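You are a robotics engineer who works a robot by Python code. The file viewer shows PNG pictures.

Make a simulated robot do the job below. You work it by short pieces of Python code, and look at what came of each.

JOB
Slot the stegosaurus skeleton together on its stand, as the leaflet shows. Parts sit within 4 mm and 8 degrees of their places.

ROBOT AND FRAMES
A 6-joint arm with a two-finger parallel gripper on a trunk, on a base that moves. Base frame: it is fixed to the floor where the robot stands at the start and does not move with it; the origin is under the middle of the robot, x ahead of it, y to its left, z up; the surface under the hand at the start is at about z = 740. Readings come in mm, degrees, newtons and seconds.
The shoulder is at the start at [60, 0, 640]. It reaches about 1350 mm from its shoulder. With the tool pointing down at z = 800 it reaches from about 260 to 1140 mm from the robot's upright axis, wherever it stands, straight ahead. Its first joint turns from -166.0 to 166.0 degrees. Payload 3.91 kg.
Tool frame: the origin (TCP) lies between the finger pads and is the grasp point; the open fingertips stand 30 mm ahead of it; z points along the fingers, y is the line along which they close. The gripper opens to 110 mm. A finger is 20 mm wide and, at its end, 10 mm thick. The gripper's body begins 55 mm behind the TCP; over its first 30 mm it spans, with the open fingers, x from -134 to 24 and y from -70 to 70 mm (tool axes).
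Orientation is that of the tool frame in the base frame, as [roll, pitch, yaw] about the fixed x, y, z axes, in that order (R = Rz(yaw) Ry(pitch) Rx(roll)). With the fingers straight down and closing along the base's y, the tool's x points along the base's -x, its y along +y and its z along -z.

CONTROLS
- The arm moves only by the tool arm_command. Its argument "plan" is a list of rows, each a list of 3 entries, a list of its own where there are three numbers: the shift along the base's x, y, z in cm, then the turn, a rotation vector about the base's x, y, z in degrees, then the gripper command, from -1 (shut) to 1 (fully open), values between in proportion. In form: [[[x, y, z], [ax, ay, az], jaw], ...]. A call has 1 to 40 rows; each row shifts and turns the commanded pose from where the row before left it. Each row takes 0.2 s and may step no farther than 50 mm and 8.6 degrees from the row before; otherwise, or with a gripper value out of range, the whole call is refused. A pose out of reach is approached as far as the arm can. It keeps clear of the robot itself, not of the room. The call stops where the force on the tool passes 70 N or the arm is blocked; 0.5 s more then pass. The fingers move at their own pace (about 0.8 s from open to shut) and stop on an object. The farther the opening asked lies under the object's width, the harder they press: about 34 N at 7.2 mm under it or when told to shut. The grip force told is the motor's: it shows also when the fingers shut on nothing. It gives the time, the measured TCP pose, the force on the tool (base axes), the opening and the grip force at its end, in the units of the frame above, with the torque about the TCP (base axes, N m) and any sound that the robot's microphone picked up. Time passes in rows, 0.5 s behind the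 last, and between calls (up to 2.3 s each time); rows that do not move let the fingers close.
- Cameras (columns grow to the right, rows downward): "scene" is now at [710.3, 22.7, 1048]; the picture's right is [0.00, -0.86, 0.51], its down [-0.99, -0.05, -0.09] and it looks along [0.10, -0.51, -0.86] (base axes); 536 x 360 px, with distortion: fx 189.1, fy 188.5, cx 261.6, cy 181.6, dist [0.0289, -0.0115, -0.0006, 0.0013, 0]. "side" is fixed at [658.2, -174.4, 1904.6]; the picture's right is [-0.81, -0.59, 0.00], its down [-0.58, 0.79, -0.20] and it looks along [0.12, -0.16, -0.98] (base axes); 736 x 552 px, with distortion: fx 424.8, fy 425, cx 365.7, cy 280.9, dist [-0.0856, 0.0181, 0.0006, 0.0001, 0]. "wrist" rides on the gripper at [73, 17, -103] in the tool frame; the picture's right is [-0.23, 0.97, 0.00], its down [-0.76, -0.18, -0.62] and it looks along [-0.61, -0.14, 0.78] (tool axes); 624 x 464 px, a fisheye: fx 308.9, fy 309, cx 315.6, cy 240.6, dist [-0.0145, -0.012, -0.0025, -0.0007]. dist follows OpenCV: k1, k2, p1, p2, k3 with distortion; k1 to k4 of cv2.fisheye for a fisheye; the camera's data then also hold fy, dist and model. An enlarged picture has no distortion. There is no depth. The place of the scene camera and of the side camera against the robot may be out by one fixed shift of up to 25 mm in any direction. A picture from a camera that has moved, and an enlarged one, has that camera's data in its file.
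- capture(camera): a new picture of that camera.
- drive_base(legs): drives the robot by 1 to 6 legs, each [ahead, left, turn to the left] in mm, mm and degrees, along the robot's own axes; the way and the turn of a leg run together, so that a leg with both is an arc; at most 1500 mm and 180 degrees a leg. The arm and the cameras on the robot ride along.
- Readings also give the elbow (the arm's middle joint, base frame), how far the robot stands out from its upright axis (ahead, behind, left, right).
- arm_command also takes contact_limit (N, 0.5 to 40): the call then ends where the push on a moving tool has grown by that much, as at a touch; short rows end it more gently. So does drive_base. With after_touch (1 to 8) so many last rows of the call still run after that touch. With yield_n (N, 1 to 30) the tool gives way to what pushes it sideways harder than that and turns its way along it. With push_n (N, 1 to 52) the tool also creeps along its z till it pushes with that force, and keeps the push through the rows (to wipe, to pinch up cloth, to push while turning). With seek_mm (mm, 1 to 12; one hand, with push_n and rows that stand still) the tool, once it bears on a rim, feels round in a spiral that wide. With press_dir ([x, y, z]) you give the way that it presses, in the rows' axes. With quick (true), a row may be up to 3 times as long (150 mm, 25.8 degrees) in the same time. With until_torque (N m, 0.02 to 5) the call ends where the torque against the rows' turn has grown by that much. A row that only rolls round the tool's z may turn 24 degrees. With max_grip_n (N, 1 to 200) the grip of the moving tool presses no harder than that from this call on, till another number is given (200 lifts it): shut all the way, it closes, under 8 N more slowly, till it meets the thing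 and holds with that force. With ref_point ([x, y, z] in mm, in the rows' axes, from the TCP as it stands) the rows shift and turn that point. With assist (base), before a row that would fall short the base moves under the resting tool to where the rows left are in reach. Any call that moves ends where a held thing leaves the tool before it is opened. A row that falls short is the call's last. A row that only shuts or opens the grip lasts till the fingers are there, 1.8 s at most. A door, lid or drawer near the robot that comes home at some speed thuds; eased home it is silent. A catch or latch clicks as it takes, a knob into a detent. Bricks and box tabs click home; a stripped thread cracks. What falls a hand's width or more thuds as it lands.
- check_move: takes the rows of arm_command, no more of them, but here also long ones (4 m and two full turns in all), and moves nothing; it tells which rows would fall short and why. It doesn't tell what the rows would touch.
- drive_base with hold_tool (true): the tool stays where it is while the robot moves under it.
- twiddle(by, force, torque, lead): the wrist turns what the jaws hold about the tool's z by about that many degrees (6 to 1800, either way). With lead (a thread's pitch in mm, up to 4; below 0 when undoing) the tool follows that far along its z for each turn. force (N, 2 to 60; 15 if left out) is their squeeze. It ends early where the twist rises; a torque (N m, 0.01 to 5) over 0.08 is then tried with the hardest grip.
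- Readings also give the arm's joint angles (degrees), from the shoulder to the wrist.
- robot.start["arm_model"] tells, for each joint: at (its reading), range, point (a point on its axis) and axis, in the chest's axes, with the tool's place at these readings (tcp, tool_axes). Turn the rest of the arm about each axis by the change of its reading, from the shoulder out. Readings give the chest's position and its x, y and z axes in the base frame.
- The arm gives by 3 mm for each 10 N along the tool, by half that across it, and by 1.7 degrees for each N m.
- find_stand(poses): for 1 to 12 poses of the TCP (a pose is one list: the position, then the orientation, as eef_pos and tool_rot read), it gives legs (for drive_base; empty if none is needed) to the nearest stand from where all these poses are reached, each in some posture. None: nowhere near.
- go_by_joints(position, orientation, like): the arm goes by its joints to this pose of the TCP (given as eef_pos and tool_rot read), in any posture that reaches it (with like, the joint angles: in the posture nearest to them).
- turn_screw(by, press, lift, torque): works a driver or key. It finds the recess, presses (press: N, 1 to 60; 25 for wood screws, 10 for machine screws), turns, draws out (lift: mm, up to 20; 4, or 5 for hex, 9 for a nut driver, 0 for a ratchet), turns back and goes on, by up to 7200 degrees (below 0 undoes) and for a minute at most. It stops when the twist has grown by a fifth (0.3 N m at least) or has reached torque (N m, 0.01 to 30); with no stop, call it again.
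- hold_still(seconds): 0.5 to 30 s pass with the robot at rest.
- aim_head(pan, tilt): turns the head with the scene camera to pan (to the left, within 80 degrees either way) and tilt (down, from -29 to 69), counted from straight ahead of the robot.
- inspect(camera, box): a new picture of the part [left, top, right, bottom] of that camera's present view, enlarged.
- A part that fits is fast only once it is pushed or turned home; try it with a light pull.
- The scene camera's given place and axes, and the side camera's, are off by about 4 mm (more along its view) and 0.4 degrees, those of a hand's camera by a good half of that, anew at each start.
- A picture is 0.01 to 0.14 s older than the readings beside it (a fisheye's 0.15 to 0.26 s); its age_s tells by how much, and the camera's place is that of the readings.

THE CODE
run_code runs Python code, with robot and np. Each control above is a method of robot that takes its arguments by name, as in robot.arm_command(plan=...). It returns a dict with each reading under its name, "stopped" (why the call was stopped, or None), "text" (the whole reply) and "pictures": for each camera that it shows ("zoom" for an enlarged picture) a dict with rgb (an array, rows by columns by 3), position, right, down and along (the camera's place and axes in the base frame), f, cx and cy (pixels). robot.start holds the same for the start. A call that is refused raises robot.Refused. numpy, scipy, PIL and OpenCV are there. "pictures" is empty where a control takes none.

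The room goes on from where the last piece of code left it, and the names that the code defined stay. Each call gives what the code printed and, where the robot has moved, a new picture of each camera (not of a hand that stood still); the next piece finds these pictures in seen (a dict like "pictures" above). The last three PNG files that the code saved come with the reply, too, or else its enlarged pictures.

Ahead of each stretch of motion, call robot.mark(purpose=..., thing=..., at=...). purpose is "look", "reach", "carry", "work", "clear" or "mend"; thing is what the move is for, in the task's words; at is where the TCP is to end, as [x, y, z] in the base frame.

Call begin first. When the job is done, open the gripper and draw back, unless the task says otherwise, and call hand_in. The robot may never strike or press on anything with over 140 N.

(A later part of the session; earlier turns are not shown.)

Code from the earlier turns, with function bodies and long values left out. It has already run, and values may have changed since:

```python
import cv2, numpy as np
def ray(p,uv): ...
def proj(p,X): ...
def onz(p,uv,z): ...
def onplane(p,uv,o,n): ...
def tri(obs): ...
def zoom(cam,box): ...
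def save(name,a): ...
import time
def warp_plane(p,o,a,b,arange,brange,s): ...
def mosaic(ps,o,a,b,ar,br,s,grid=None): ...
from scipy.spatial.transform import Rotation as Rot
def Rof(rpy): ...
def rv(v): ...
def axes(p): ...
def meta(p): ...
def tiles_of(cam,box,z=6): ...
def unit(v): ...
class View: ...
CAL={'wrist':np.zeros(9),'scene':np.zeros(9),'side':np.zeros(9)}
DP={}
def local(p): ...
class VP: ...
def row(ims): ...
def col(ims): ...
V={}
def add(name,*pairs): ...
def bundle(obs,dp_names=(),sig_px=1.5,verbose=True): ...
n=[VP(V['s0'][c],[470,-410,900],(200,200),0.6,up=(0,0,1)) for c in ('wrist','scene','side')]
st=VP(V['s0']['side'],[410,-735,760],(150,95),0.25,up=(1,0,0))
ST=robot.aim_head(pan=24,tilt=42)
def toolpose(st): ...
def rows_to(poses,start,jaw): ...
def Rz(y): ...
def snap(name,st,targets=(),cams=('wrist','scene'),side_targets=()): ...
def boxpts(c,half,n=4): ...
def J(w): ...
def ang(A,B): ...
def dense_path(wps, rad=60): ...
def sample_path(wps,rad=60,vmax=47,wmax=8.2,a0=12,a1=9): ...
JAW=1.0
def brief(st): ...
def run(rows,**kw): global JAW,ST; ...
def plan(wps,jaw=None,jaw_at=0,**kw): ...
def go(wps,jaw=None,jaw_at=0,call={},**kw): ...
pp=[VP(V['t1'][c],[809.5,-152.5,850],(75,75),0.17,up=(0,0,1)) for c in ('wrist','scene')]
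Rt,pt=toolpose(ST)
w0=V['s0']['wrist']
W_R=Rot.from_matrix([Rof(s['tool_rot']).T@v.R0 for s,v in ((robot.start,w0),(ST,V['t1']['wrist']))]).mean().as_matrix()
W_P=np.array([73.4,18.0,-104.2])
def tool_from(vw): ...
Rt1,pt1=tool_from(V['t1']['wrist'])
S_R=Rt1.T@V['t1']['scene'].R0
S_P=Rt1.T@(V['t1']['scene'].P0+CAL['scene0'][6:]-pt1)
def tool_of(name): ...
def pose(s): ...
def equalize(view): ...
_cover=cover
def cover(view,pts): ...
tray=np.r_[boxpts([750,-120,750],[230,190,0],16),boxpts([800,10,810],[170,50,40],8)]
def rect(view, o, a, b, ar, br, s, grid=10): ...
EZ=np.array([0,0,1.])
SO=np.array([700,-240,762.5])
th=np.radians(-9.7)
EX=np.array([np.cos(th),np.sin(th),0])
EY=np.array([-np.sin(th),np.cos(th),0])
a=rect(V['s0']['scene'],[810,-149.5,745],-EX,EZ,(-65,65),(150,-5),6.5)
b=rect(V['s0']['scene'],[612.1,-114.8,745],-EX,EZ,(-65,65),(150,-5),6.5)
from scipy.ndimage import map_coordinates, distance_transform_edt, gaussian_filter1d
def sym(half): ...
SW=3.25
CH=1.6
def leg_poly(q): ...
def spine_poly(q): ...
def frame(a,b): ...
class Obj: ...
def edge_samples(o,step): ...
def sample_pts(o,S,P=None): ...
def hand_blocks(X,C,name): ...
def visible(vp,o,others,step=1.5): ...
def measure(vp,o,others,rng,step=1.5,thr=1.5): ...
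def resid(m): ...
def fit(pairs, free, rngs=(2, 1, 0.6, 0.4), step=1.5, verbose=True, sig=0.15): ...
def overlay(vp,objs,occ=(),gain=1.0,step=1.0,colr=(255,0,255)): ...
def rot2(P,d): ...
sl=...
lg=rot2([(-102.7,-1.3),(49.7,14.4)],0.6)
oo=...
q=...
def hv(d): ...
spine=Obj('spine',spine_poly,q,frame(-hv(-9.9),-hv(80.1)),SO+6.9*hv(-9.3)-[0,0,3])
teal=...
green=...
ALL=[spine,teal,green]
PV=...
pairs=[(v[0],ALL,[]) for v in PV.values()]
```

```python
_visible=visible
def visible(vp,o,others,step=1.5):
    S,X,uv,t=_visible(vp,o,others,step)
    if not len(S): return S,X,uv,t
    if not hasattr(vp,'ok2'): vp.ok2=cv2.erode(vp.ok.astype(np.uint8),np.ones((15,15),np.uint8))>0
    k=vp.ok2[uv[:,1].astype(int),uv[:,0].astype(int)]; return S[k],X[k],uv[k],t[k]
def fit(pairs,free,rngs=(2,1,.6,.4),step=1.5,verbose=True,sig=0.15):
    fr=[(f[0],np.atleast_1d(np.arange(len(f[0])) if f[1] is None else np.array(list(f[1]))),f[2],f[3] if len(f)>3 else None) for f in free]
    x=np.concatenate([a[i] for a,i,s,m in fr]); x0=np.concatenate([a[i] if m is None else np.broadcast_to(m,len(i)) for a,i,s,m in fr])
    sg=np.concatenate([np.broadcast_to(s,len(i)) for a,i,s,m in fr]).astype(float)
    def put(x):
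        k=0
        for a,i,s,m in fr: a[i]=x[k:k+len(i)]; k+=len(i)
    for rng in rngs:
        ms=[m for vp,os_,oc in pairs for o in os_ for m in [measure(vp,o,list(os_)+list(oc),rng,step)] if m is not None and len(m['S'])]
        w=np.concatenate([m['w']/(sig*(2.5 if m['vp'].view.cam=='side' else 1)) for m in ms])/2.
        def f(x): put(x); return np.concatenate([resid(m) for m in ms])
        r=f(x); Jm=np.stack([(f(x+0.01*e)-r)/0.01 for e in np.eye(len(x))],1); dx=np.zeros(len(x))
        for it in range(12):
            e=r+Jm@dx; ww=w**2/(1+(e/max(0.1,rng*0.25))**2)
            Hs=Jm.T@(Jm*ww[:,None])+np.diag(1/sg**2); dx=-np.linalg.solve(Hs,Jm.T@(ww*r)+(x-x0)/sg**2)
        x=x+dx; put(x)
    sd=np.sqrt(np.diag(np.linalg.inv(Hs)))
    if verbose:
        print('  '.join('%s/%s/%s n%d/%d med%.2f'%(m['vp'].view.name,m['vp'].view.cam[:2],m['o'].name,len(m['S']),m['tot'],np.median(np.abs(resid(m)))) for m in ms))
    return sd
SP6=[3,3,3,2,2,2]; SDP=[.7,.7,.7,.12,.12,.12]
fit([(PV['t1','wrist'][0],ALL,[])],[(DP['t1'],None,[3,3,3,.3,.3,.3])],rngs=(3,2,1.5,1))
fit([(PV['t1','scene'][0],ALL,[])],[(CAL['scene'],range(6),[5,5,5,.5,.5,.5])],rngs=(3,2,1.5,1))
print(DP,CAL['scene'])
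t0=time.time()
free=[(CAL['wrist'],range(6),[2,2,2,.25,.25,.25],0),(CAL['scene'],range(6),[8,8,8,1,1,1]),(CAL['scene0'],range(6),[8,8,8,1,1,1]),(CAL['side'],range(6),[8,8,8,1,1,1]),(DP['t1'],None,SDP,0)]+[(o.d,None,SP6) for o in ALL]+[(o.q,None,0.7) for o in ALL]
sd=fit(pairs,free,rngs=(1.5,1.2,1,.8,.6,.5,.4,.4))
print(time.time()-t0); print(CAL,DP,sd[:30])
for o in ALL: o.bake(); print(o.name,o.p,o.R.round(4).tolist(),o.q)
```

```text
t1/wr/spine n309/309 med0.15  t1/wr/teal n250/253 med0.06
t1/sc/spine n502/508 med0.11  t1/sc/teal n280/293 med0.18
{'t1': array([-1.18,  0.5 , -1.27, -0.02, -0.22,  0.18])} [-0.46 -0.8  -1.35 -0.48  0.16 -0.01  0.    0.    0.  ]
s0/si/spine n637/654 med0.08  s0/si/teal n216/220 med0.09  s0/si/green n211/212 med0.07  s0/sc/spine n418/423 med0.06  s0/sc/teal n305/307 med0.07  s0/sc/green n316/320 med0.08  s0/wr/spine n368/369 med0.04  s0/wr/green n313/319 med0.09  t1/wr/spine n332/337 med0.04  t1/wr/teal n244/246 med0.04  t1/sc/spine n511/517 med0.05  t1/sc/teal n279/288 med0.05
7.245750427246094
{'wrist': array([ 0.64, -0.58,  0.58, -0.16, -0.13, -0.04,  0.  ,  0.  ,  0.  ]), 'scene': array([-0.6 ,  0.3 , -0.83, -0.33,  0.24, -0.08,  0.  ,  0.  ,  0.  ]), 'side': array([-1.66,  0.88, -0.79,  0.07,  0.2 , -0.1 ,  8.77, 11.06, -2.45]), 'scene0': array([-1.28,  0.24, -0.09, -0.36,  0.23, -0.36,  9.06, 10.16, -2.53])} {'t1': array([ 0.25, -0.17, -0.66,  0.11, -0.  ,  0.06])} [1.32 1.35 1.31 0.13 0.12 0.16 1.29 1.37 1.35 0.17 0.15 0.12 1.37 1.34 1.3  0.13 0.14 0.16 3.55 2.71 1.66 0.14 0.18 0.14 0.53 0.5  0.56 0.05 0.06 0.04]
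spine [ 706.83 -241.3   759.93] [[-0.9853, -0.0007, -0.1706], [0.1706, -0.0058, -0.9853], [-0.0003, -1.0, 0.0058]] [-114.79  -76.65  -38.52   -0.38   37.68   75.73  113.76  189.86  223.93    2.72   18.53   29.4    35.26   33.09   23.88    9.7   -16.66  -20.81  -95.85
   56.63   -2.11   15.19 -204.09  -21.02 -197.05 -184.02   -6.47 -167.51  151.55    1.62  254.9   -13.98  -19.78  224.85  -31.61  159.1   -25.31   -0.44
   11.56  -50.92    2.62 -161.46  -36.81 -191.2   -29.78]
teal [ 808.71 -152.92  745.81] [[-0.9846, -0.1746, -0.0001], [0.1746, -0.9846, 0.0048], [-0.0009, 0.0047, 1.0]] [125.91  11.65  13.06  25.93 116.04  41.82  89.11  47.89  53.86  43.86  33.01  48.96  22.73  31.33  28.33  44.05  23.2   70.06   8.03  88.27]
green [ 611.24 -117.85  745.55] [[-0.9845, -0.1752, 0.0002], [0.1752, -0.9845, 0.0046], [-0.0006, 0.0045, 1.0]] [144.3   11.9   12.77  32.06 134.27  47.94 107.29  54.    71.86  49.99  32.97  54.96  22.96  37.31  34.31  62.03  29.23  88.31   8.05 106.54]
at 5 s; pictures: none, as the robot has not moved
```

```python
Rt,pt=tool_of('t1')
for nm,vp,uv in [('+y w',pp[0],(320,422)),('+y s',pp[1],(574,338)),('-y w',pp[0],(604,363)),('-y s near',pp[1],(283,222)),('-y s far',pp[1],(371,146)),('-y w far',pp[0],(567,243))]:
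    print(nm,[ (Rt.T@(onplane(vp.pic(),uv,pt+Rt@[0,0,z],Rt[:,2])[0]-pt)).round(1).tolist() for z in (28,30,32)])
print('tool',pt,Rot.from_matrix(Rt).as_euler('xyz',degrees=True))
print('teal top in tool',Rt.T@(teal.W([0,0,125.9])-pt),Rot.from_matrix(Rt.T@teal.R).as_euler('xyz',degrees=True))
```

```text
+y w [[13.1, 19.9, 28.0], [12.2, 19.9, 30.0], [11.2, 19.9, 32.0]]
+y s [[-11.8, 21.8, 28.0], [-9.9, 21.3, 30.0], [-8.0, 20.8, 32.0]]
-y w [[12.8, -17.0, 28.0], [11.9, -17.6, 30.0], [10.9, -18.1, 32.0]]
-y s near [[-11.4, -13.3, 28.0], [-9.5, -15.3, 30.0], [-7.5, -17.4, 32.0]]
-y s far [[5.8, -13.0, 28.0], [8.5, -15.0, 30.0], [11.2, -17.1, 32.0]]
-y w far [[-5.6, -17.1, 28.0], [-6.8, -17.6, 30.0], [-8.0, -18.2, 32.0]]
tool [ 808.27 -153.31  925.17] [179.82  -0.13 171.12]
teal top in tool [-0.39  0.88 53.46] [-179.56   -0.19    1.17]
at 5 s; pictures: none, as the robot has not moved
```

```python
PAD=np.array([1.5,1.4,0.])
def rel_rows(name,wps,jaw=None,jaw_at=0,**kw):
    start=tool_of(name); poses,T=sample_path([start]+list(wps),**kw); rows=rows_to(poses,start,JAW)
    if jaw is not None:
        for r,t in zip(rows,T):
            if t>=jaw_at: r[2]=jaw
    return rows
def yaw_of(R): return np.degrees(np.arctan2(R[1,0],R[0,0]))
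def grasp_pose(o,btop,ztop,Rnow):
    # tool pose that has the part's top point (0,0,btop) at tool z = ztop
    R,p=o.pose(); x=R[:,0]*np.sign(R[:,0]@Rnow[:,0]); z=-R[:,2]; G=np.stack([x,np.cross(z,x),z],1)
    return G,o.W([0,0,btop])-G@(PAD+[0,0,ztop])
G,gp=grasp_pose(teal,125.9,0,Rt); print(gp,Rot.from_matrix(G).as_euler('xyz',degrees=True))
Z=[[0,0,0],[0,0,0]]
rows=rel_rows('t1',[(G,gp+[0,0,25]),(G,gp)],vmax=25,rad=12,a0=8,a1=6)
robot.mark(purpose='reach',thing='teal front legs',at=[float(a) for a in gp])
run(rows+[Z+[JAW],Z+[-1]])
```

```text
[ 809.93 -153.96  871.72] [-179.73    0.05  169.95]
t 7.1 pos [809.8, -153.3, 872.4] rot [-179.8, 0.2, 169.5] F [0.0, 0.8, -0.4] M [0.03, 0.0, 0.02] w 5.6 g 33.9 stop None ['mean force: [0.19, 0.32, 0.29]', "joints allow a turn about the tool's z of: [170.0, -170.0]"]
at 7 s; pictures: scene, wrist, side
```

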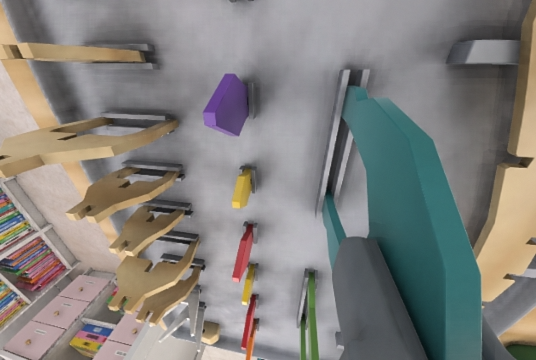

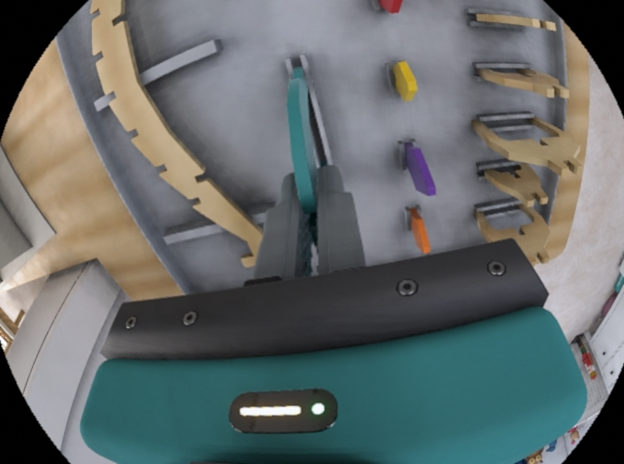

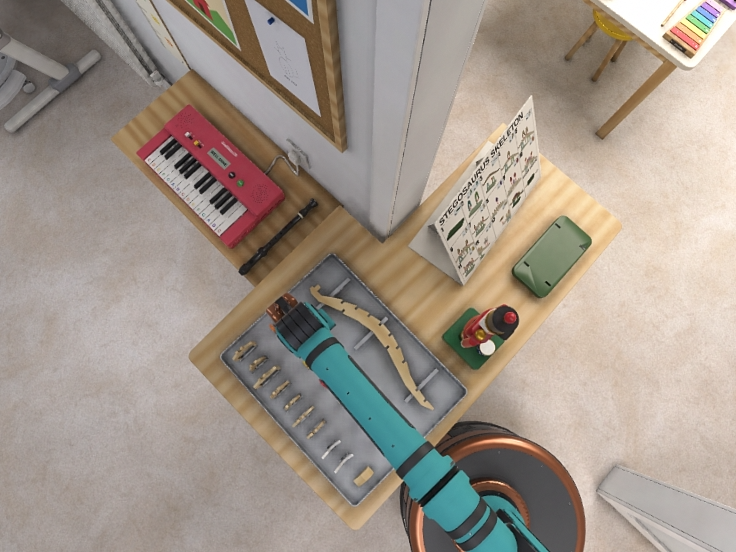

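```python
def opts(o,name=None,n=None):
    S=edge_samples(o,6); L,_=sample_pts(o,S); return o.W(L,name)
def vps(name,pts,px=0.12,cams=('wrist','scene'),maxpx=1500):
    out=[]
    for c in cams:
        v=V[name][c]; R,P=v.pose(); X=np.asarray(pts,float).reshape(-1,3)
        loc=(X-P)@R; uv=proj(local(v.base),loc); H,W=v.base['rgb'].shape[:2]
        k=(loc[:,2]>0)&(uv[:,0]>0)&(uv[:,0]<W)&(uv[:,1]>0)&(uv[:,1]<H)&(loc[:,2]>0.3*np.linalg.norm(loc,axis=1))
        if not k.any(): continue
        X=X[k]; d=(X-P)/np.linalg.norm(X-P,axis=1)[:,None]; z=unit(d.mean(0))
        up=-tool_of(name)[0][:,2] if c!='side' else (1,0,0)
        if c!='side' and abs(z@up)>0.9: up=tool_of(name)[0][:,0]*(-1 if c=='wrist' else 1)
        for it in range(3):
            x=unit(np.cross(z,up)); y=np.cross(z,x); u=d@x/(d@z); w=d@y/(d@z); z=unit(z+x*(u.max()+u.min())/2+y*(w.max()+w.min())/2)
        D=np.median(np.linalg.norm(X-P,axis=1)); hw=np.abs(u).max()*D+6; hh=np.abs(w).max()*D+6
        f={'wrist':1700,'scene':1100,'side':2600}[c]
        out.append(VP(v,P+z*D,(hw,hh),max(D/f,2*max(hw,hh)/maxpx),up=up))
    return out
def eul(R): return Rot.from_matrix(R).as_euler('xyz',degrees=True)
def hold(o,name):
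    R,p=o.pose(); A,t=tool_of(name); o.parent=None; o.R=A.T@R; o.p=A.T@(p-t); o.d[:]=0; o.held=True
def release(o,name,parent=None):
    R,p=o.pose(name); o.held=False; o.d[:]=0
    if parent is not None: A,t=parent.pose(name); R,p=A.T@R,A.T@(p-t)
    o.R,o.p,o.parent=R,p,parent
snap('t2',ST,np.r_[opts(teal),opts(spine),tray])
DP['t2']=np.zeros(6)
pv=vps('t2',np.r_[opts(teal),opts(spine)],maxpx=2000)
fit([(v,[spine],[teal]) for v in pv],[(DP['t2'],None,[2,2,2,.3,.3,.3])],rngs=(2,1.5,1,.6,.4))
print('DP',DP['t2'],'tool',tool_of('t2')[1],eul(tool_of('t2')[0]),'given',tool_from(V['t2']['wrist'])[1],eul(tool_from(V['t2']['wrist'])[0]))
import copy
teal_rack=copy.deepcopy(teal)
hold(teal,'t2')
fit([(v,[teal],[]) for v in pv],[(teal.d,None,SP6)],rngs=(1.5,1,.6,.4,.3)); teal.bake()
print(teal.W([0,0,125.9],'t2'),teal.p+teal.R@[0,0,125.9],eul(teal.R))
# stand: frame at the middle of the top face, x across (to +X), y toward the head
def rect_poly(q): return np.array([(-q[0],-q[1]),(q[0],-q[1]),(q[0],q[1]),(-q[0],q[1])])
cs=[onz(st.pic(),uv,760)[0] for uv in ((313,183),(273,508),(862,202),(813,557))]; print(np.array(cs))
print(tri([(st.pic(),(313,183)),(n[1].pic(),(866-666,419))]),tri([(st.pic(),(862,202)),(n[1].pic(),(828-666,369))]))
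save('o1.png',row([cv2.resize(overlay(v,[teal,spine]),None,fx=.45,fy=.45,interpolation=cv2.INTER_AREA) for v in pv]))
```

```text
t2/wr/spine n390/398 med0.06  t2/sc/spine n134/161 med0.14
DP [ 1.59 -0.85  0.59 -0.05  0.06 -0.02] tool [ 810.83 -153.84  872.69] [-179.86    0.16  169.47] given [ 809.24 -152.99  872.1 ] [-179.92    0.21  169.49]
t2/wr/teal n112/128 med0.07  t2/sc/teal n152/176 med0.06
[ 808.17 -152.41  871.57] [2.88 0.93 1.11] [-179.95    0.41    0.19]
[[ 466.05 -658.38  760.  ]
 [ 386.72 -647.01  760.  ]
 [ 450.37 -810.76  760.  ]
 [ 358.77 -797.55  760.  ]]
(array([ 466.36, -657.23,  762.51]), array([0.15, 0.15])) (array([ 450.21, -808.42,  763.65]), array([0.89, 0.89]))
at 7 s; pictures: o1.png
```

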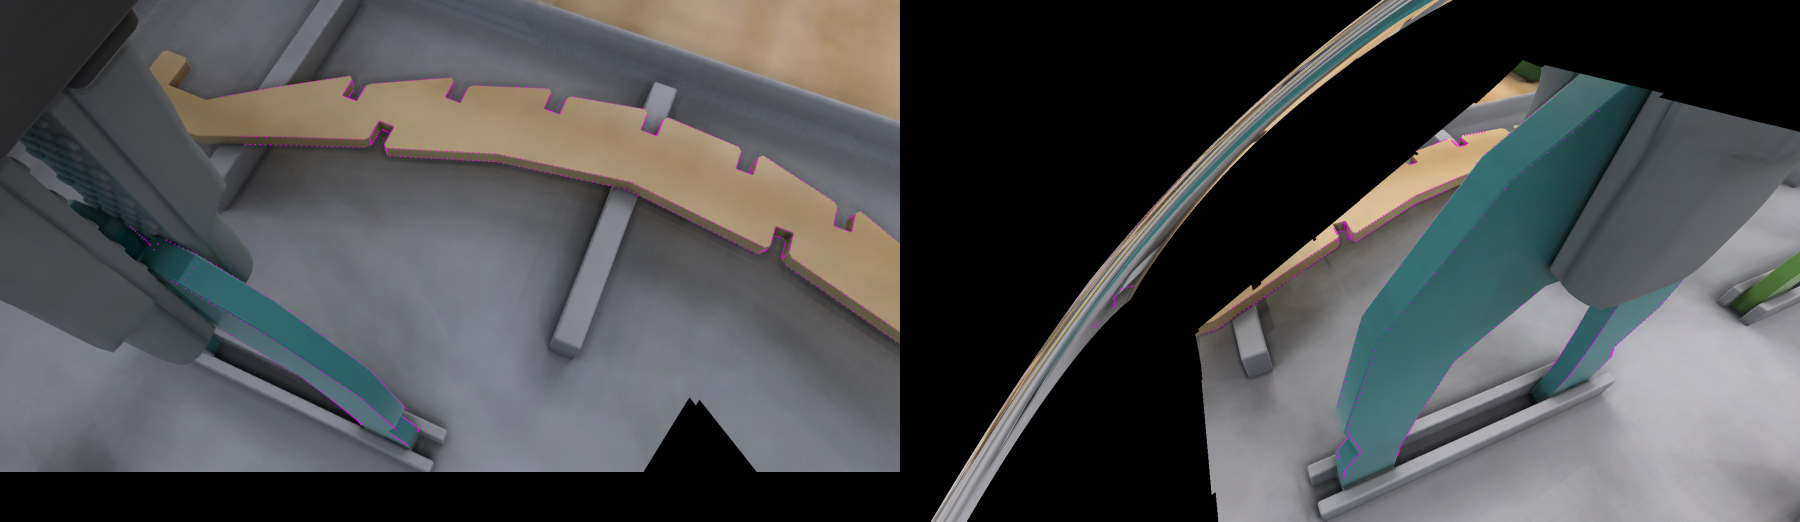

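```python
_proj=proj
def proj(p,X):
    uv=_proj(p,X)
    if p.get('model')=='radial':
        c=np.asarray(X,float).reshape(-1,3)-p['position']; a=c@p['along']/np.linalg.norm(c,axis=1); uv[a<0.47]=-1e4
    return uv
def sd_cyl(X,c,r,z1): 
    a=np.hypot(X[:,0]-c[0],X[:,1]-c[1])-r; b=X[:,2]-z1; return np.hypot(np.maximum(a,0),np.maximum(b,0))+np.minimum(np.maximum(a,b),0)
def sd_box(X,lo,hi):
    q=np.maximum(np.array(lo)-X,X-np.array(hi)); return np.linalg.norm(np.maximum(q,0),axis=1)+np.minimum(q.max(1),0)
def sd_leaf(X):
    tri_=np.array([(568,740),(770,740),(722,1012)],np.float32); a=-np.array([cv2.pointPolygonTest(tri_,(float(x),float(z)),True) for x,z in X[:,[0,2]]])
    b=np.maximum(X[:,1]+498,-930-X[:,1]); return np.hypot(np.maximum(a,0),np.maximum(b,0))+np.minimum(np.maximum(a,b),0)
OBST={'nut':lambda X:np.minimum.reduce([sd_cyl(X,(499,-395),58,1020),sd_cyl(X,(494,-395),44,1105),sd_cyl(X,(499,-395),18,1135),sd_cyl(X,(478,-398),90,815)]),
      'leaf':sd_leaf,'door':lambda X:sd_box(X,(812,-670,0),(2000,-468,2500))}
def hand_spheres(w=20):
    S=[(0,s*(w/2+8),z,14) for s in (1,-1) for z in (-45,-25,-5,18)]+[(0,y,z,32) for y in (-48,-16,16,48) for z in (-82,-120)]
    S+=[(-72,20,-38,45),(-95,10,-85,45),(-100,0,-125,32),(-50,0,-135,30),(73,17,-112,40),(0,0,-165,55),(0,0,-215,65)]
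    return np.array(S,float)
def arm_spheres(R,p):
    wc=p-205*R[:,2]; sh=np.array([60,2,640.]); d=wc-sh; D=np.linalg.norm(d); l1,l2=595.,549.
    a=(l1*l1-l2*l2+D*D)/(2*D); h=np.sqrt(max(l1*l1-a*a,0)); u=d/D; v=unit(EZ-u*u[2]); el=sh+a*u+h*v
    return np.array([np.r_[el+(wc-el)*t,62] for t in np.linspace(0,1,10)]+[np.r_[sh+(el-sh)*t,75] for t in np.linspace(0.3,1,6)]),D
def clearance(poses,held=None,w=20,parts=()):
    H=hand_spheres(w)
    if held is not None:
        R,p=held.rel(); L,_=sample_pts(held,edge_samples(held,10)); H=np.r_[H,np.c_[L@R.T+p,np.zeros(len(L))]]
    out={}; Dm=0
    clouds={o.name:opts(o) for o in parts}
    for i,(R,p) in enumerate(poses):
        A,D=arm_spheres(R,p); Dm=max(Dm,D); X=np.r_[H[:,:3]@R.T+p,A[:,:3]]; r=np.r_[H[:,3],A[:,3]]
        fs=dict(OBST)
        for k,c in clouds.items(): fs[k]=lambda X,c=c:np.sqrt(((X[:,None]-c[None,::3])**2).sum(-1).min(1))
        for k,f in fs.items():
            d=f(X)-r; j=d.argmin()
            if k not in out or d[j]<out[k][0]: out[k]=(round(float(d[j])),i,int(j))
    return out,round(Dm),len(poses)
stand=Obj('stand',rect_poly,[62,124],Rof([0,0,-8.2]),[415.8,-727.3,762.5]); stand.hole=True
holes=[]
for x,y in ((40.1,76.25),(-40.1,76.25),(46.15,-76.25),(-46.15,-76.25)):
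    h_=Obj('h%d'%len(holes),rect_poly,[9.5,3.25],frame([1,0,0],[0,1,0]),[x,y,0],t=0.001); h_.hole=True; h_.parent=stand; holes.append(h_)
hq=np.array([9.5,3.25])
for h_ in holes: h_.q=hq
sv=[VP(V['s0']['side'],stand.p,(125,80),0.3,up=(1,0,0)),VP(V['s0']['scene'],stand.p,(100,50),0.5)]
fit([(sv[0],holes,[])],[(stand.d,[0,1,5],[3,3,1]),(hq,None,.5)]+[(h_.d,[0,2],.3) for h_ in holes],rngs=(2,1.5,1,.8,.6),step=.7); stand.bake()
for h_ in holes: h_.bake(); print(h_.p)
print(stand.p,eul(stand.R),hq)
def tool_for(o,Rw,pw):
    R,p=o.rel(); A=Rw@R.T; return A,pw-A@p
Rl=stand.R@Rof([0,0,180]); pl=stand.W([0,76.25,30])
A,t=tool_for(teal,Rl,pl); print(t,eul(A))
R0,p0=toolpose(ST)
wps=[(R0,p0+[0,0,70]),(Rz(171),[640,-330,1120]),(Rz(171),[600,-500,1110]),(A,t+[0,0,70]),(A,t)]
rows,poses=plan(wps,rad=[50,120,120,60]); print(clearance(poses,teal,parts=[green]))
print(robot.check_move(plan=[[list(map(float,r[0])),list(map(float,r[1])),r[2]] for r in rows])['text'])
```

```text
s0/si/h0 n58/58 med0.01  s0/si/h1 n58/58 med0.05  s0/si/h2 n58/58 med0.01  s0/si/h3 n58/58 med0.03
[40.09 76.29  0.  ]
[-40.08  76.29   0.  ]
[ 46.13 -76.29   0.  ]
[-46.13 -76.29   0.  ]
[ 416.13 -727.03  762.5 ] [ 0.    0.   -8.23] [9.26 3.17]
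[ 429.76 -652.89  919.53] [179.95   0.41 171.96]
({'nut': (13, 10, 74), 'leaf': (58, 12, 141), 'door': (64, 11, 17), 'green': (84, 3, 72)}, 982, 22)
every row is in reach
at 7 s; pictures: scene, wrist, side
```

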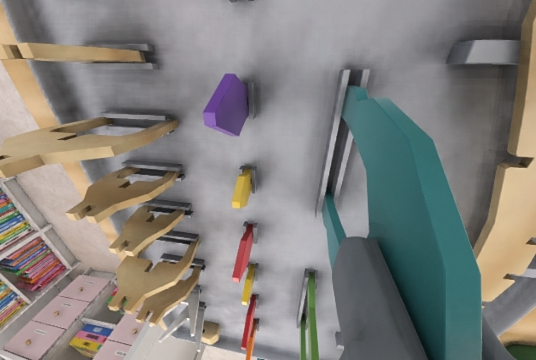

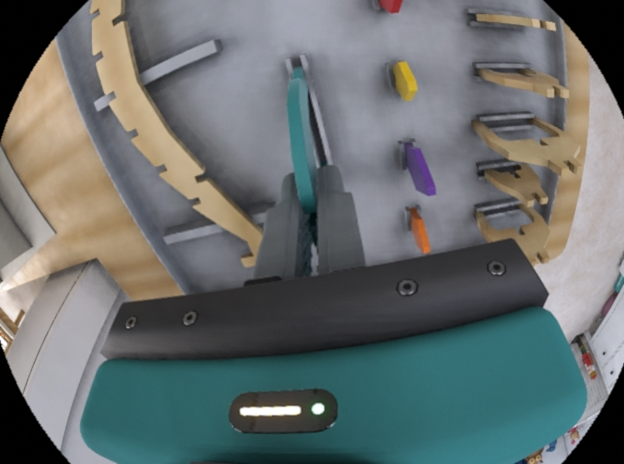

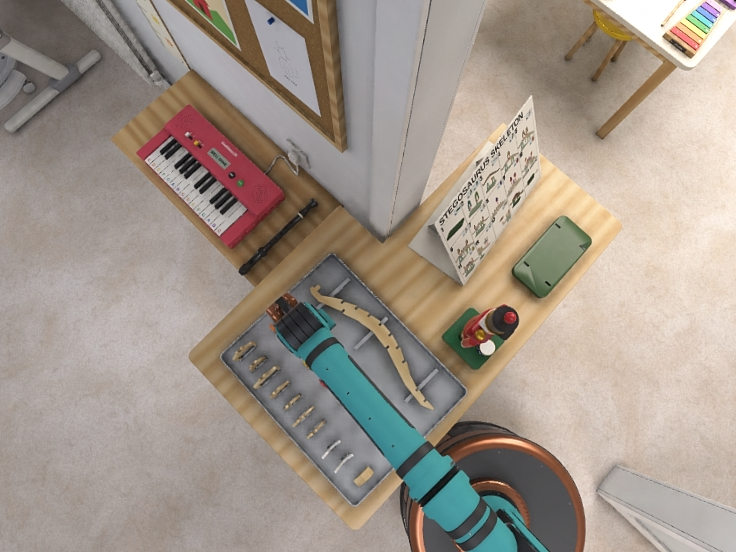

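```python
from scipy.optimize import minimize
def sd_leaf(X):
    T=np.array([(568,740),(770,740),(722,1012)],float); Q=X[:,[0,2]]; ds=[]; ins=np.ones(len(Q),bool)
    for i in range(3):
        a,b=T[i],T[(i+1)%3]; e=b-a; u=np.clip((Q-a)@e/(e@e),0,1); ds.append(np.linalg.norm(Q-a-u[:,None]*e,axis=1)); ins&=(e[0]*(Q-a)[:,1]-e[1]*(Q-a)[:,0])>0
    a=np.min(ds,0)*np.where(ins,-1,1); b=np.maximum(X[:,1]+498,-930-X[:,1]); return np.hypot(np.maximum(a,0),np.maximum(b,0))+np.minimum(np.maximum(a,b),0)
OBST['leaf']=sd_leaf
def route(start,pre,mids,post,held=None,w=20,parts=(),want=38,rad=None,zmax=1235):
    # optimise the free middle waypoints: short, but clear of the room
    H=hand_spheres(w)
    if held is not None:
        R,p=held.rel(); L,_=sample_pts(held,edge_samples(held,10)); L=L[::3]; H=np.r_[H,np.c_[L@R.T+p,np.zeros(len(L))]]
    def build(x): return list(pre)+[(R,x[3*i:3*i+3]) for i,(R,p) in enumerate(mids)]+list(post)
    def cost(x):
        wps=[start]+build(x); pts,ts,sl=dense_path(wps,rad); s=np.r_[0,np.cumsum(np.linalg.norm(np.diff(pts,axis=0),axis=1))]
        ss=np.linspace(0,s[-1],45); P=np.stack([np.interp(ss,s,pts[:,i]) for i in range(3)],1); Rs=sl(np.clip(np.interp(ss,s,ts),0,ts[-1])).as_matrix()
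        X=(np.einsum('nij,kj->nki',Rs,H[:,:3])+P[:,None]); A=np.array([arm_spheres(R,p)[0][4:10] for R,p in zip(Rs,P)])
        X=np.concatenate([X,A[...,:3]],1); r=np.r_[H[:,3],A[0,:,3]]
        d=np.minimum.reduce([f(X.reshape(-1,3)) for f in OBST.values()]).reshape(len(P),-1)-r
        return s[-1]+0.6*(np.maximum(want-d.min(1),0)**2).sum()+(np.maximum(P[:,2]-zmax,0)**2).sum()
    x=minimize(cost,np.concatenate([np.array(p,float) for R,p in mids]),method='Powell',options=dict(xtol=1,ftol=1e-3,maxfev=700)).x
    print('via',x.reshape(-1,3).round().tolist()); return build(x)
RAD=[50,150,150,60]
wps=route((R0,p0),[(R0,p0+[0,0,70])],[(Rz(171),[650,-330,1130]),(Rz(171),[625,-510,1120])],[(A,t+[0,0,60]),(A,t)],teal,rad=RAD)
rows,poses=plan(wps,rad=RAD); cl=clearance(poses,teal,parts=[green]); print(cl)
if min(v[0] for v in cl[0].values())>28:
    robot.mark(purpose='carry',thing='teal front legs',at=[float(a) for a in t-[0,0,42]])
    go(wps,rad=RAD)
```

```text
via [[672.0, -337.0, 1044.0], [619.0, -503.0, 1131.0]]
({'nut': (36, 10, 67), 'leaf': (41, 10, 140), 'door': (40, 9, 17), 'green': (87, 3, 72)}, 996, 21)
t 11.9 pos [430.4, -651.2, 919.1] rot [179.9, 0.2, 171.8] F [-0.1, 0.6, -0.6] M [0.01, 0.0, -0.02] w 5.6 g 33.6 stop None ["joints allow a turn about the tool's z of: [220.0, -120.0]"]
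at 12 s; pictures: scene, wrist, side
```

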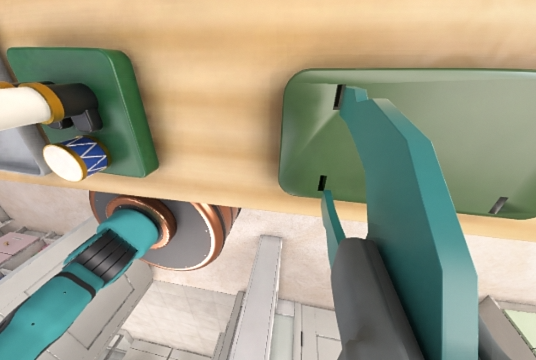

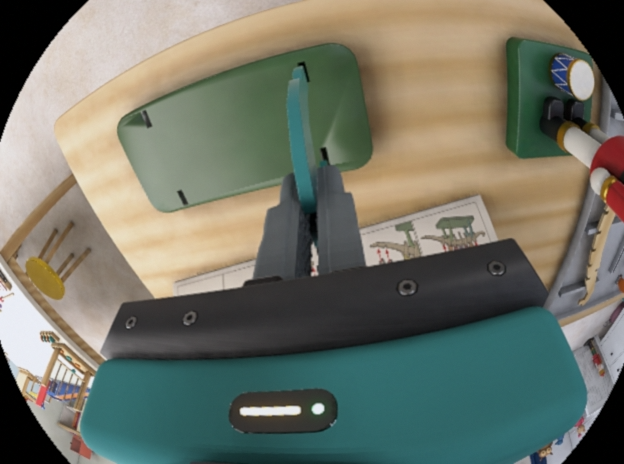

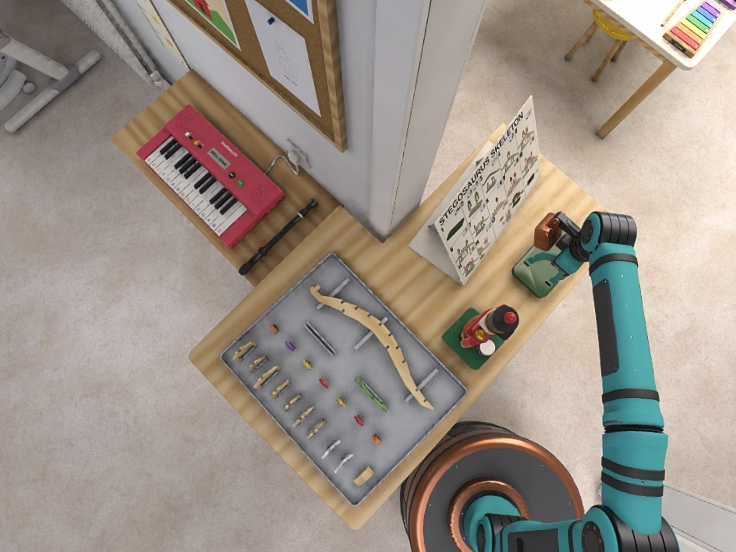

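```python
def hpts(): return np.concatenate([boxpts(h_.W([0,0,0]),[12,6,0],3) for h_ in holes])
snap('a1',ST,np.r_[opts(teal,'t2')@np.eye(3)*0+ (toolpose(ST)[1]+ (sample_pts(teal,edge_samples(teal,6))[0]@teal.R.T+teal.p)@toolpose(ST)[0].T),hpts()])
DP['a1']=np.zeros(6); print(ST['head pan, tilt'])
pv=vps('a1',np.r_[opts(teal,'a1'),hpts()],maxpx=2200)
teal.zmin=None
def crop(vp,X,half,objs,occ=(),px=0.06,gain=1.0):
    v=VP(vp if isinstance(vp,View) else vp.view,X,half,px); return overlay(v,objs,occ,gain,step=0.6)
fit([(v,[teal],[]) for v in pv],[(teal.d,None,SP6)],rngs=(1,.6,.4,.3)); teal.bake(); print(teal.p+teal.R@[0,0,125.9],eul(teal.R))
save('o1.png',col([row([crop(v,stand.W([x,76.3,12]),(20,24),[teal]+holes,px=0.07) for x in (40,-40)]) for v in pv]))
```

```text
[10.4, 30.0]
a1/wr/teal n82/152 med0.10  a1/sc/teal n177/228 med0.05
[4.43 1.17 0.16] [179.91  -0.56   0.13]
at 12 s; pictures: o1.png
```

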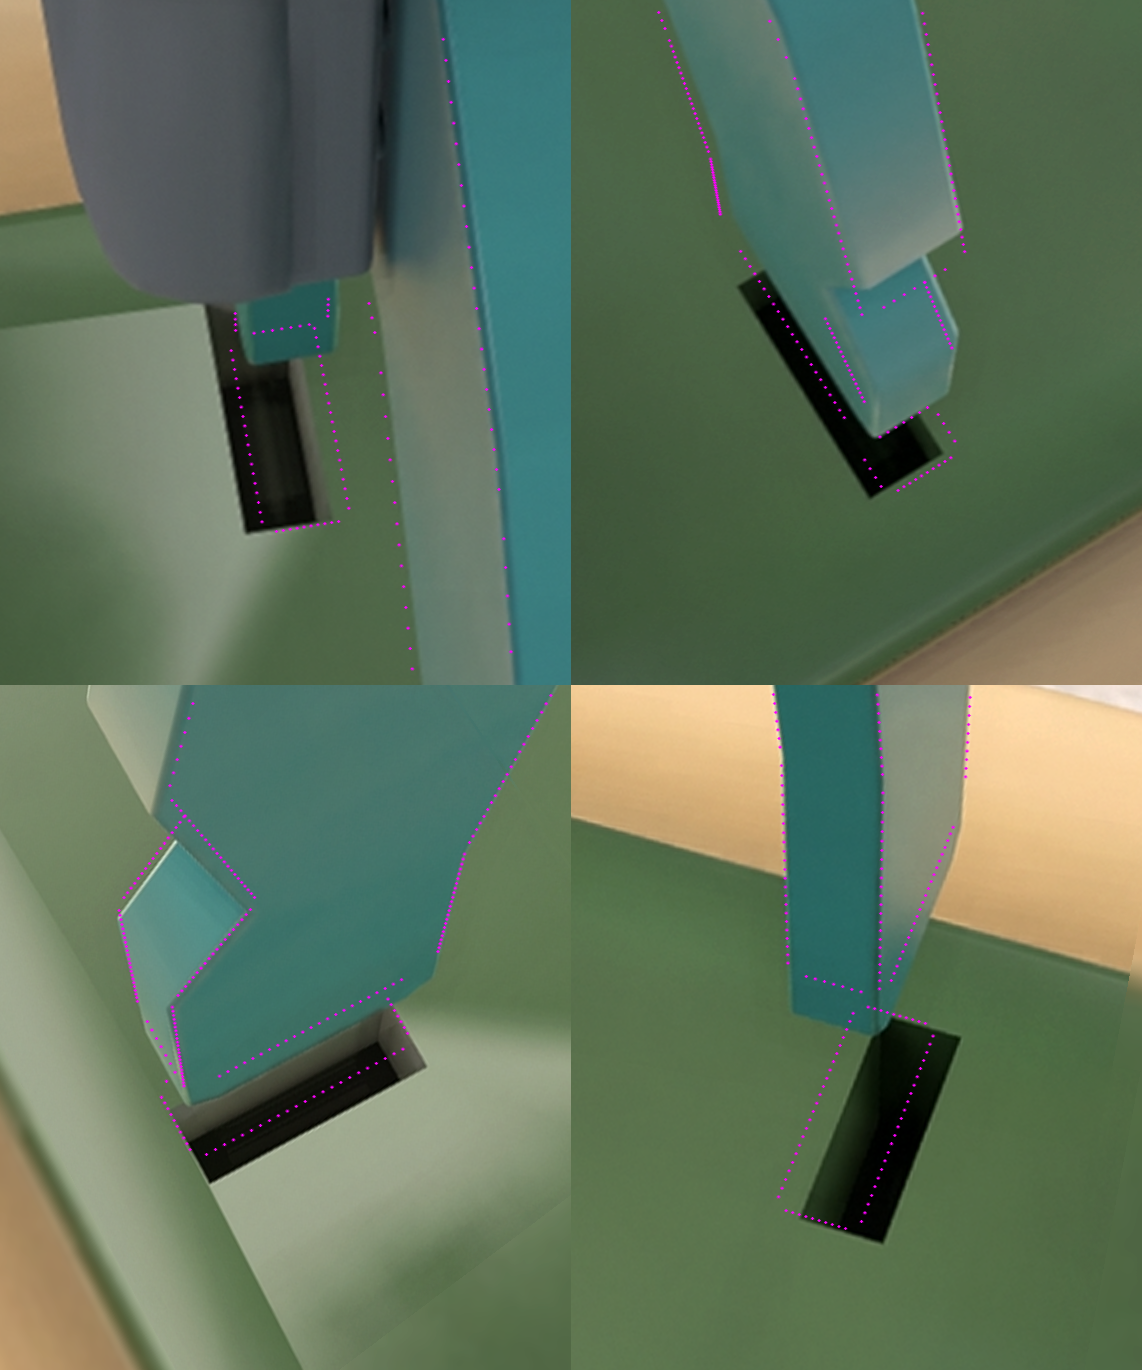

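```python
def leg_poly(q):
    top,dn,a1,a2,b2,a3,b3,a4,b4,a5,b5,fo,fb,fi,a6,b6,a7,b7,a8,b8,b0,c=q
    return sym([(SW,top-dn),(SW,top-CH),(SW+CH,top),(a1,top),(a2,b2),(a3,b3),(a4,b4),(a5,b5),(fo,fb),(fo,b0+c),(fo-c,b0),(fi+c,b0),(fi,b0+c),(fi,fb),(a6,b6),(a7,b7),(a8,b8)])
for o in (teal,green,teal_rack): o.fn=leg_poly; o.q=np.r_[o.q[:20],-3,1.2]
teal.R=Rof([-179.95,0.41,0.19]); teal.p=np.array([2.88,0.93,1.11])-teal.R@[0,0,125.9]
fit([(v,[teal],[]) for v in pv],[(teal.d,None,[1,1,1,.5,.5,.5]),(teal.q,[20],2)],rngs=(1.5,1,.6,.4,.3)); teal.bake(); print(teal.p+teal.R@[0,0,125.9],eul(teal.R),teal.q[20:])
fit([(v,holes,[teal]) for v in pv],[(DP['a1'],None,[3,3,3,.4,.4,.4])],rngs=(3,2,1.5,1,.6,.4),step=.7); print(DP['a1'])
save('o1.png',col([row([crop(v,stand.W([x,76.3,12]),(20,24),[teal]+holes,px=0.07) for x in (40,-40)]) for v in pv]))
save('o2.png',row([VP(pv[1].view,teal.W([x,0,3],'a1'),(14,14),0.04).show(False,1.2) for x in (40,-40)]))
```

```text
a1/wr/teal n76/157 med0.07  a1/sc/teal n208/225 med0.07
[3.7  1.15 0.47] [179.86  -0.2    0.05] [-4.06  1.2 ]
a1/wr/h0 n23/42 med0.33  a1/wr/h1 n4/33 med0.33  a1/wr/h2 n58/58 med0.03  a1/wr/h3 n55/58 med0.32  a1/sc/h0 n38/38 med0.04  a1/sc/h1 n54/54 med0.01  a1/sc/h3 n58/58 med0.12
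[ 0.26 -2.17  0.06  0.06  0.25 -0.09]
at 12 s; pictures: o1.png, o2.png
```

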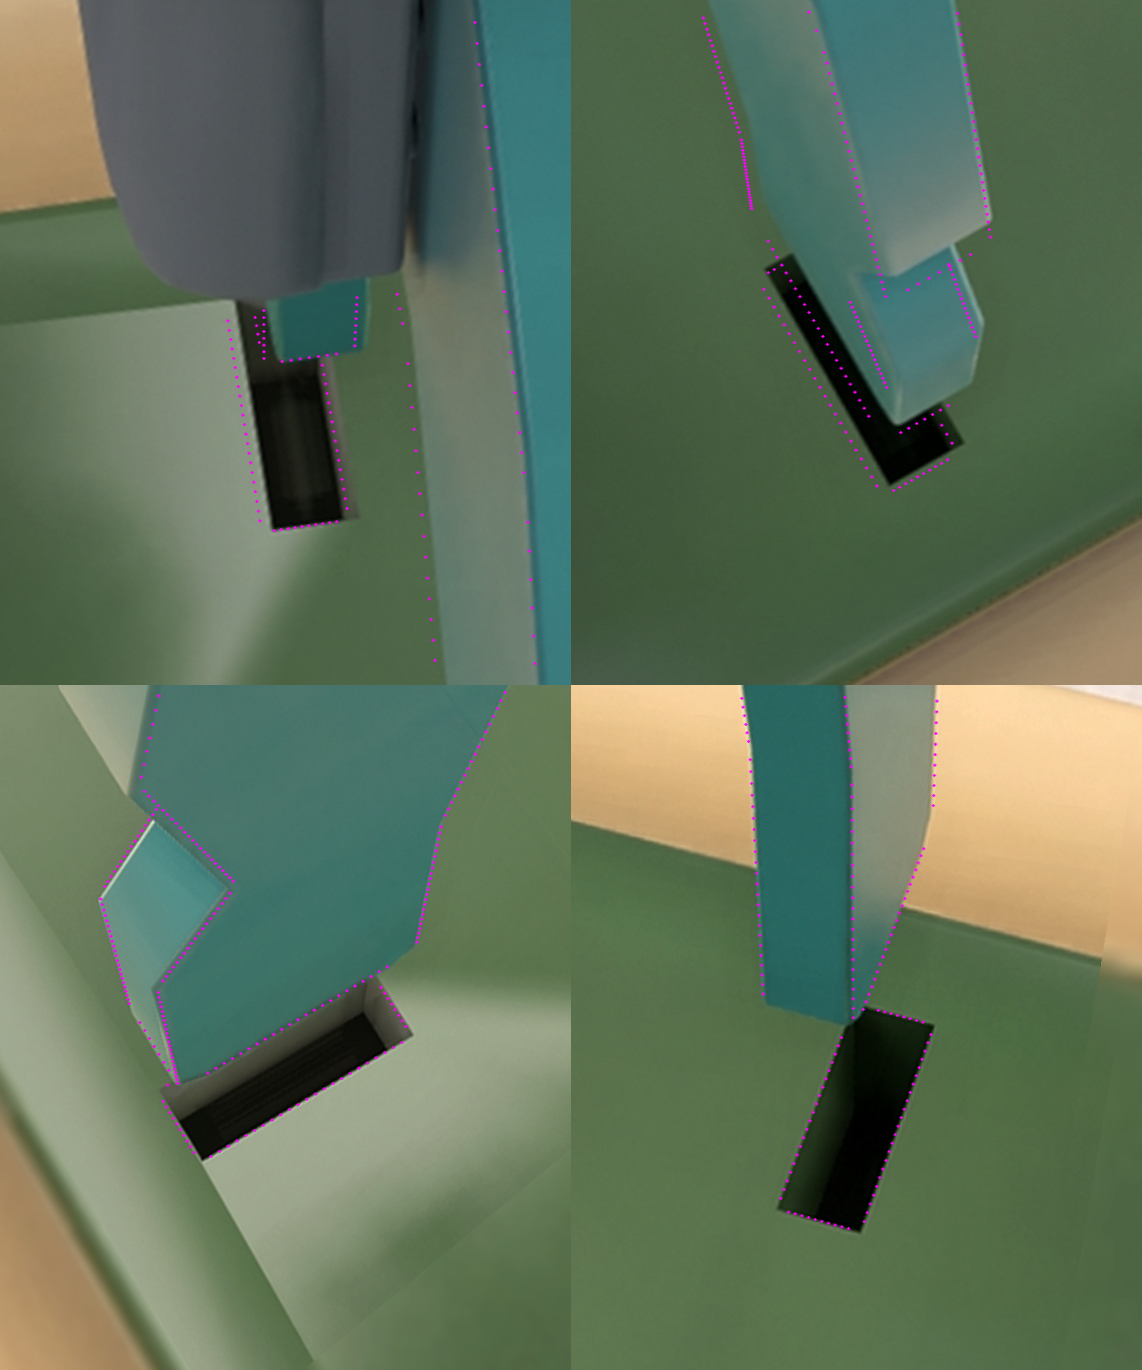

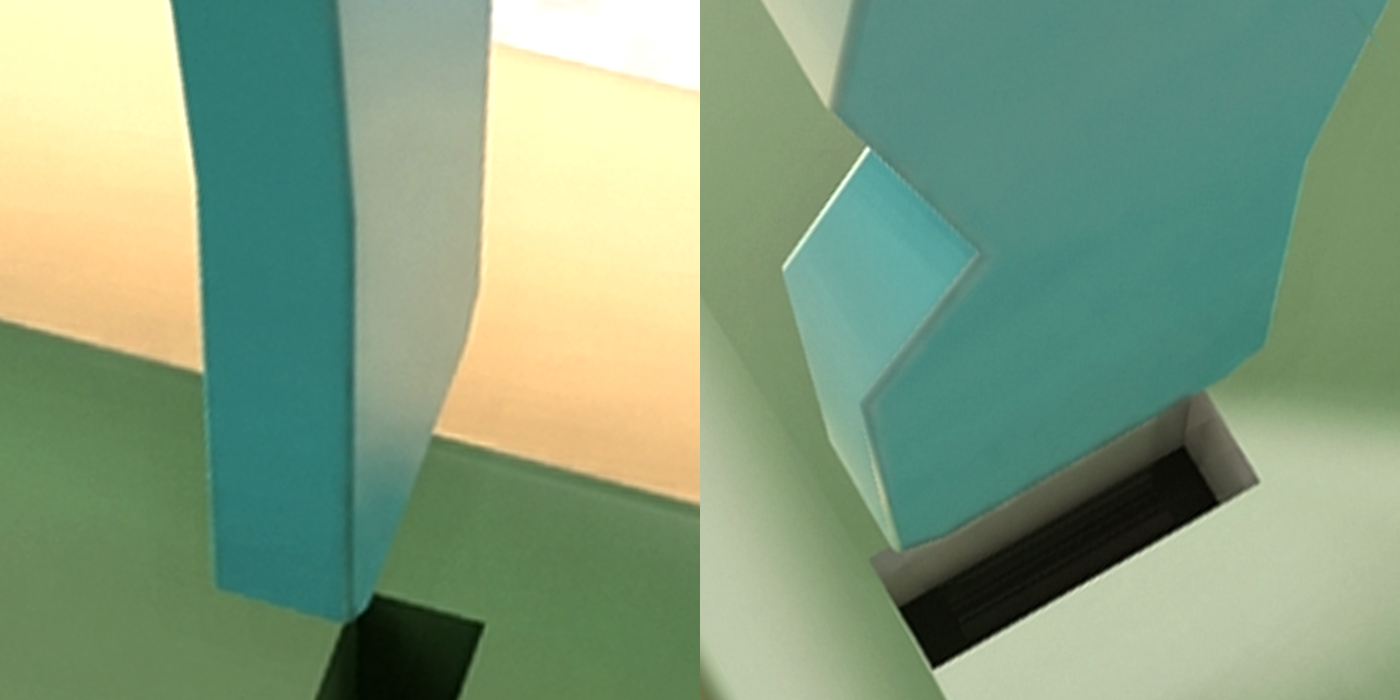

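```python
HD={}; PIV=np.array([-108,8,-122.])
def pose(s):
    if s.cam=='side':
        c=CAL['side']; return s.R0@rv(c[3:6]),s.P0+s.R0@c[:3]+c[6:9]
    if s.cam=='scene' and s.name=='s0':
        c=CAL['scene0']; return s.R0@rv(c[3:6]),s.P0+s.R0@c[:3]+c[6:9]
    R,p=tool_of(s.name); c=CAL[s.cam]; Rc,pc=(W_R,W_P) if s.cam=='wrist' else (S_R,S_P)
    pc=pc+Rc@c[:3]; Rc=Rc@rv(c[3:6])
    if s.cam=='scene' and s.name in HD:
        h=HD[s.name]; Q=rv(h[3:]); Rc=Q@Rc; pc=PIV+Q@(pc-PIV)+h[:3]
    return R@Rc,p+R@pc
View.pose=pose
for nm in ('t1','t2','a1'):
    R,p=tool_from(V[nm]['wrist']); v=V[nm]['scene']; print(nm,V[nm]['wrist'].st['head pan, tilt'],R.T@(v.P0-p),np.degrees(Rot.from_matrix(R.T@v.R0@S_R.T).as_rotvec()))
# direct comparison of the held part between t2 and a1
def samecrop(nm,cam,X,half,px):
    R,p=tool_of(nm); return VP(V[nm][cam],p+R@X,half,px,up=-R[:,2])
ims=[]
for cam,X in (('wrist',np.array([35,0,70.])),('scene',np.array([-20,0,50.]))):
    a=samecrop('t2',cam,X,40,0.1).rgb; b=samecrop('a1',cam,X,40,0.1).rgb
    ga,gb=[cv2.cvtColor(i,cv2.COLOR_RGB2GRAY).astype(np.float32) for i in (a,b)]
    ea,eb=[np.clip(np.hypot(cv2.Sobel(cv2.GaussianBlur(i,(0,0),1),5,1,0),cv2.Sobel(cv2.GaussianBlur(i,(0,0),1),5,0,1))*8,0,255) for i in (ga,gb)]
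    ims.append(np.stack([ea,eb,eb],-1))
save('o1.png',row(ims))
```

```text
t1 [10.4, 30.0] [-47.44  21.1  -18.64] [0. 0. 0.]
t2 [10.4, 30.0] [-49.28  20.18 -19.45] [ 0.16 -0.06  0.04]
a1 [10.4, 30.0] [-47.84  20.72 -18.5 ] [ 0.1  -0.06  0.08]
at 12 s; pictures: o1.png
```

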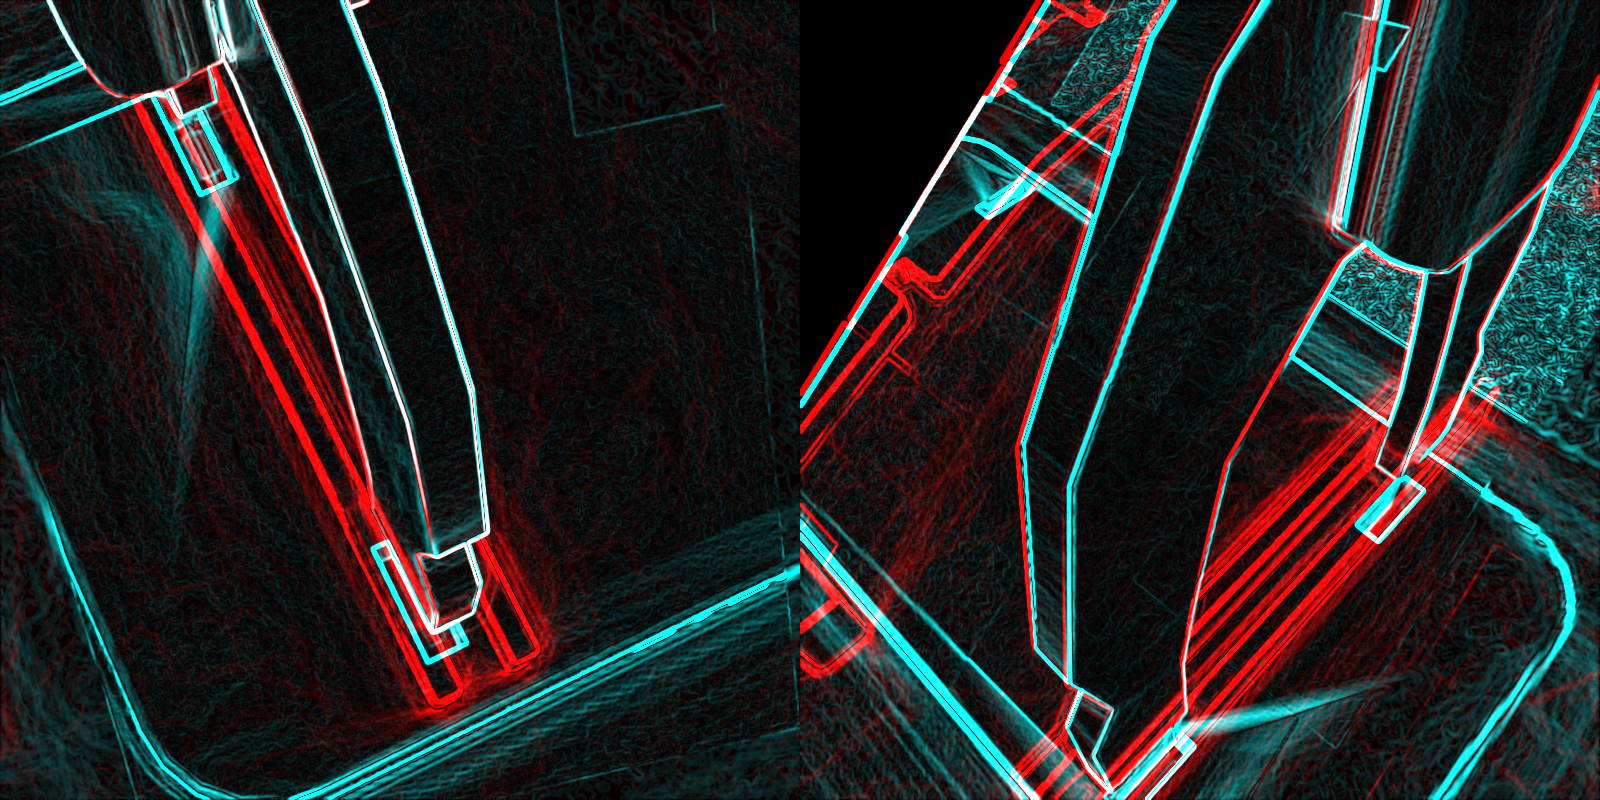

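```python
HD['t2']=np.zeros(6); HD['a1']=np.zeros(6); SHD=[.03,.03,.03,.15,.15,.02]
pv2=vps('t2',np.r_[opts(teal,'t2'),opts(spine)],maxpx=2000)
teal_rack.q=teal.q
tealh=teal
fit([(pv[0],[teal],[])],[(teal.d,None,[1.5,1.5,1.5,.5,.5,.5])],rngs=(2,1.5,1,.6,.4,.3)); teal.bake(); print('wrist only',teal.p+teal.R@[0,0,125.9],eul(teal.R))
fit([(pv[0],holes,[teal])],[(DP['a1'],None,[3,3,3,.4,.4,.4])],rngs=(2,1.5,1,.6,.4),step=.7); print(DP['a1'])
fit([(pv[1],[teal]+holes,[])],[(HD['a1'],None,[1,1,1,.3,.3,.3])],rngs=(1.5,1,.6,.4),step=.7); print('HD',HD['a1'])
save('o1.png',col([row([crop(v,stand.W([x,76.3,12]),(20,24),[teal]+holes,px=0.09) for x in (40,-40)]) for v in pv]))
```

```text
a1/wr/teal n151/161 med0.03
wrist only [2.16 0.96 1.63] [-179.78    0.23   -0.07]
a1/wr/h0 n42/42 med0.01  a1/wr/h1 n34/34 med0.01  a1/wr/h2 n58/58 med0.02  a1/wr/h3 n58/58 med0.03
[-0.83 -1.15  1.14  0.02 -0.01 -0.11]
a1/sc/teal n501/504 med0.05  a1/sc/h0 n38/38 med0.06  a1/sc/h1 n54/54 med0.11  a1/sc/h3 n58/58 med0.06
HD [-0.36 -0.62  0.76  0.   -0.06 -0.13]
at 12 s; pictures: o1.png
```

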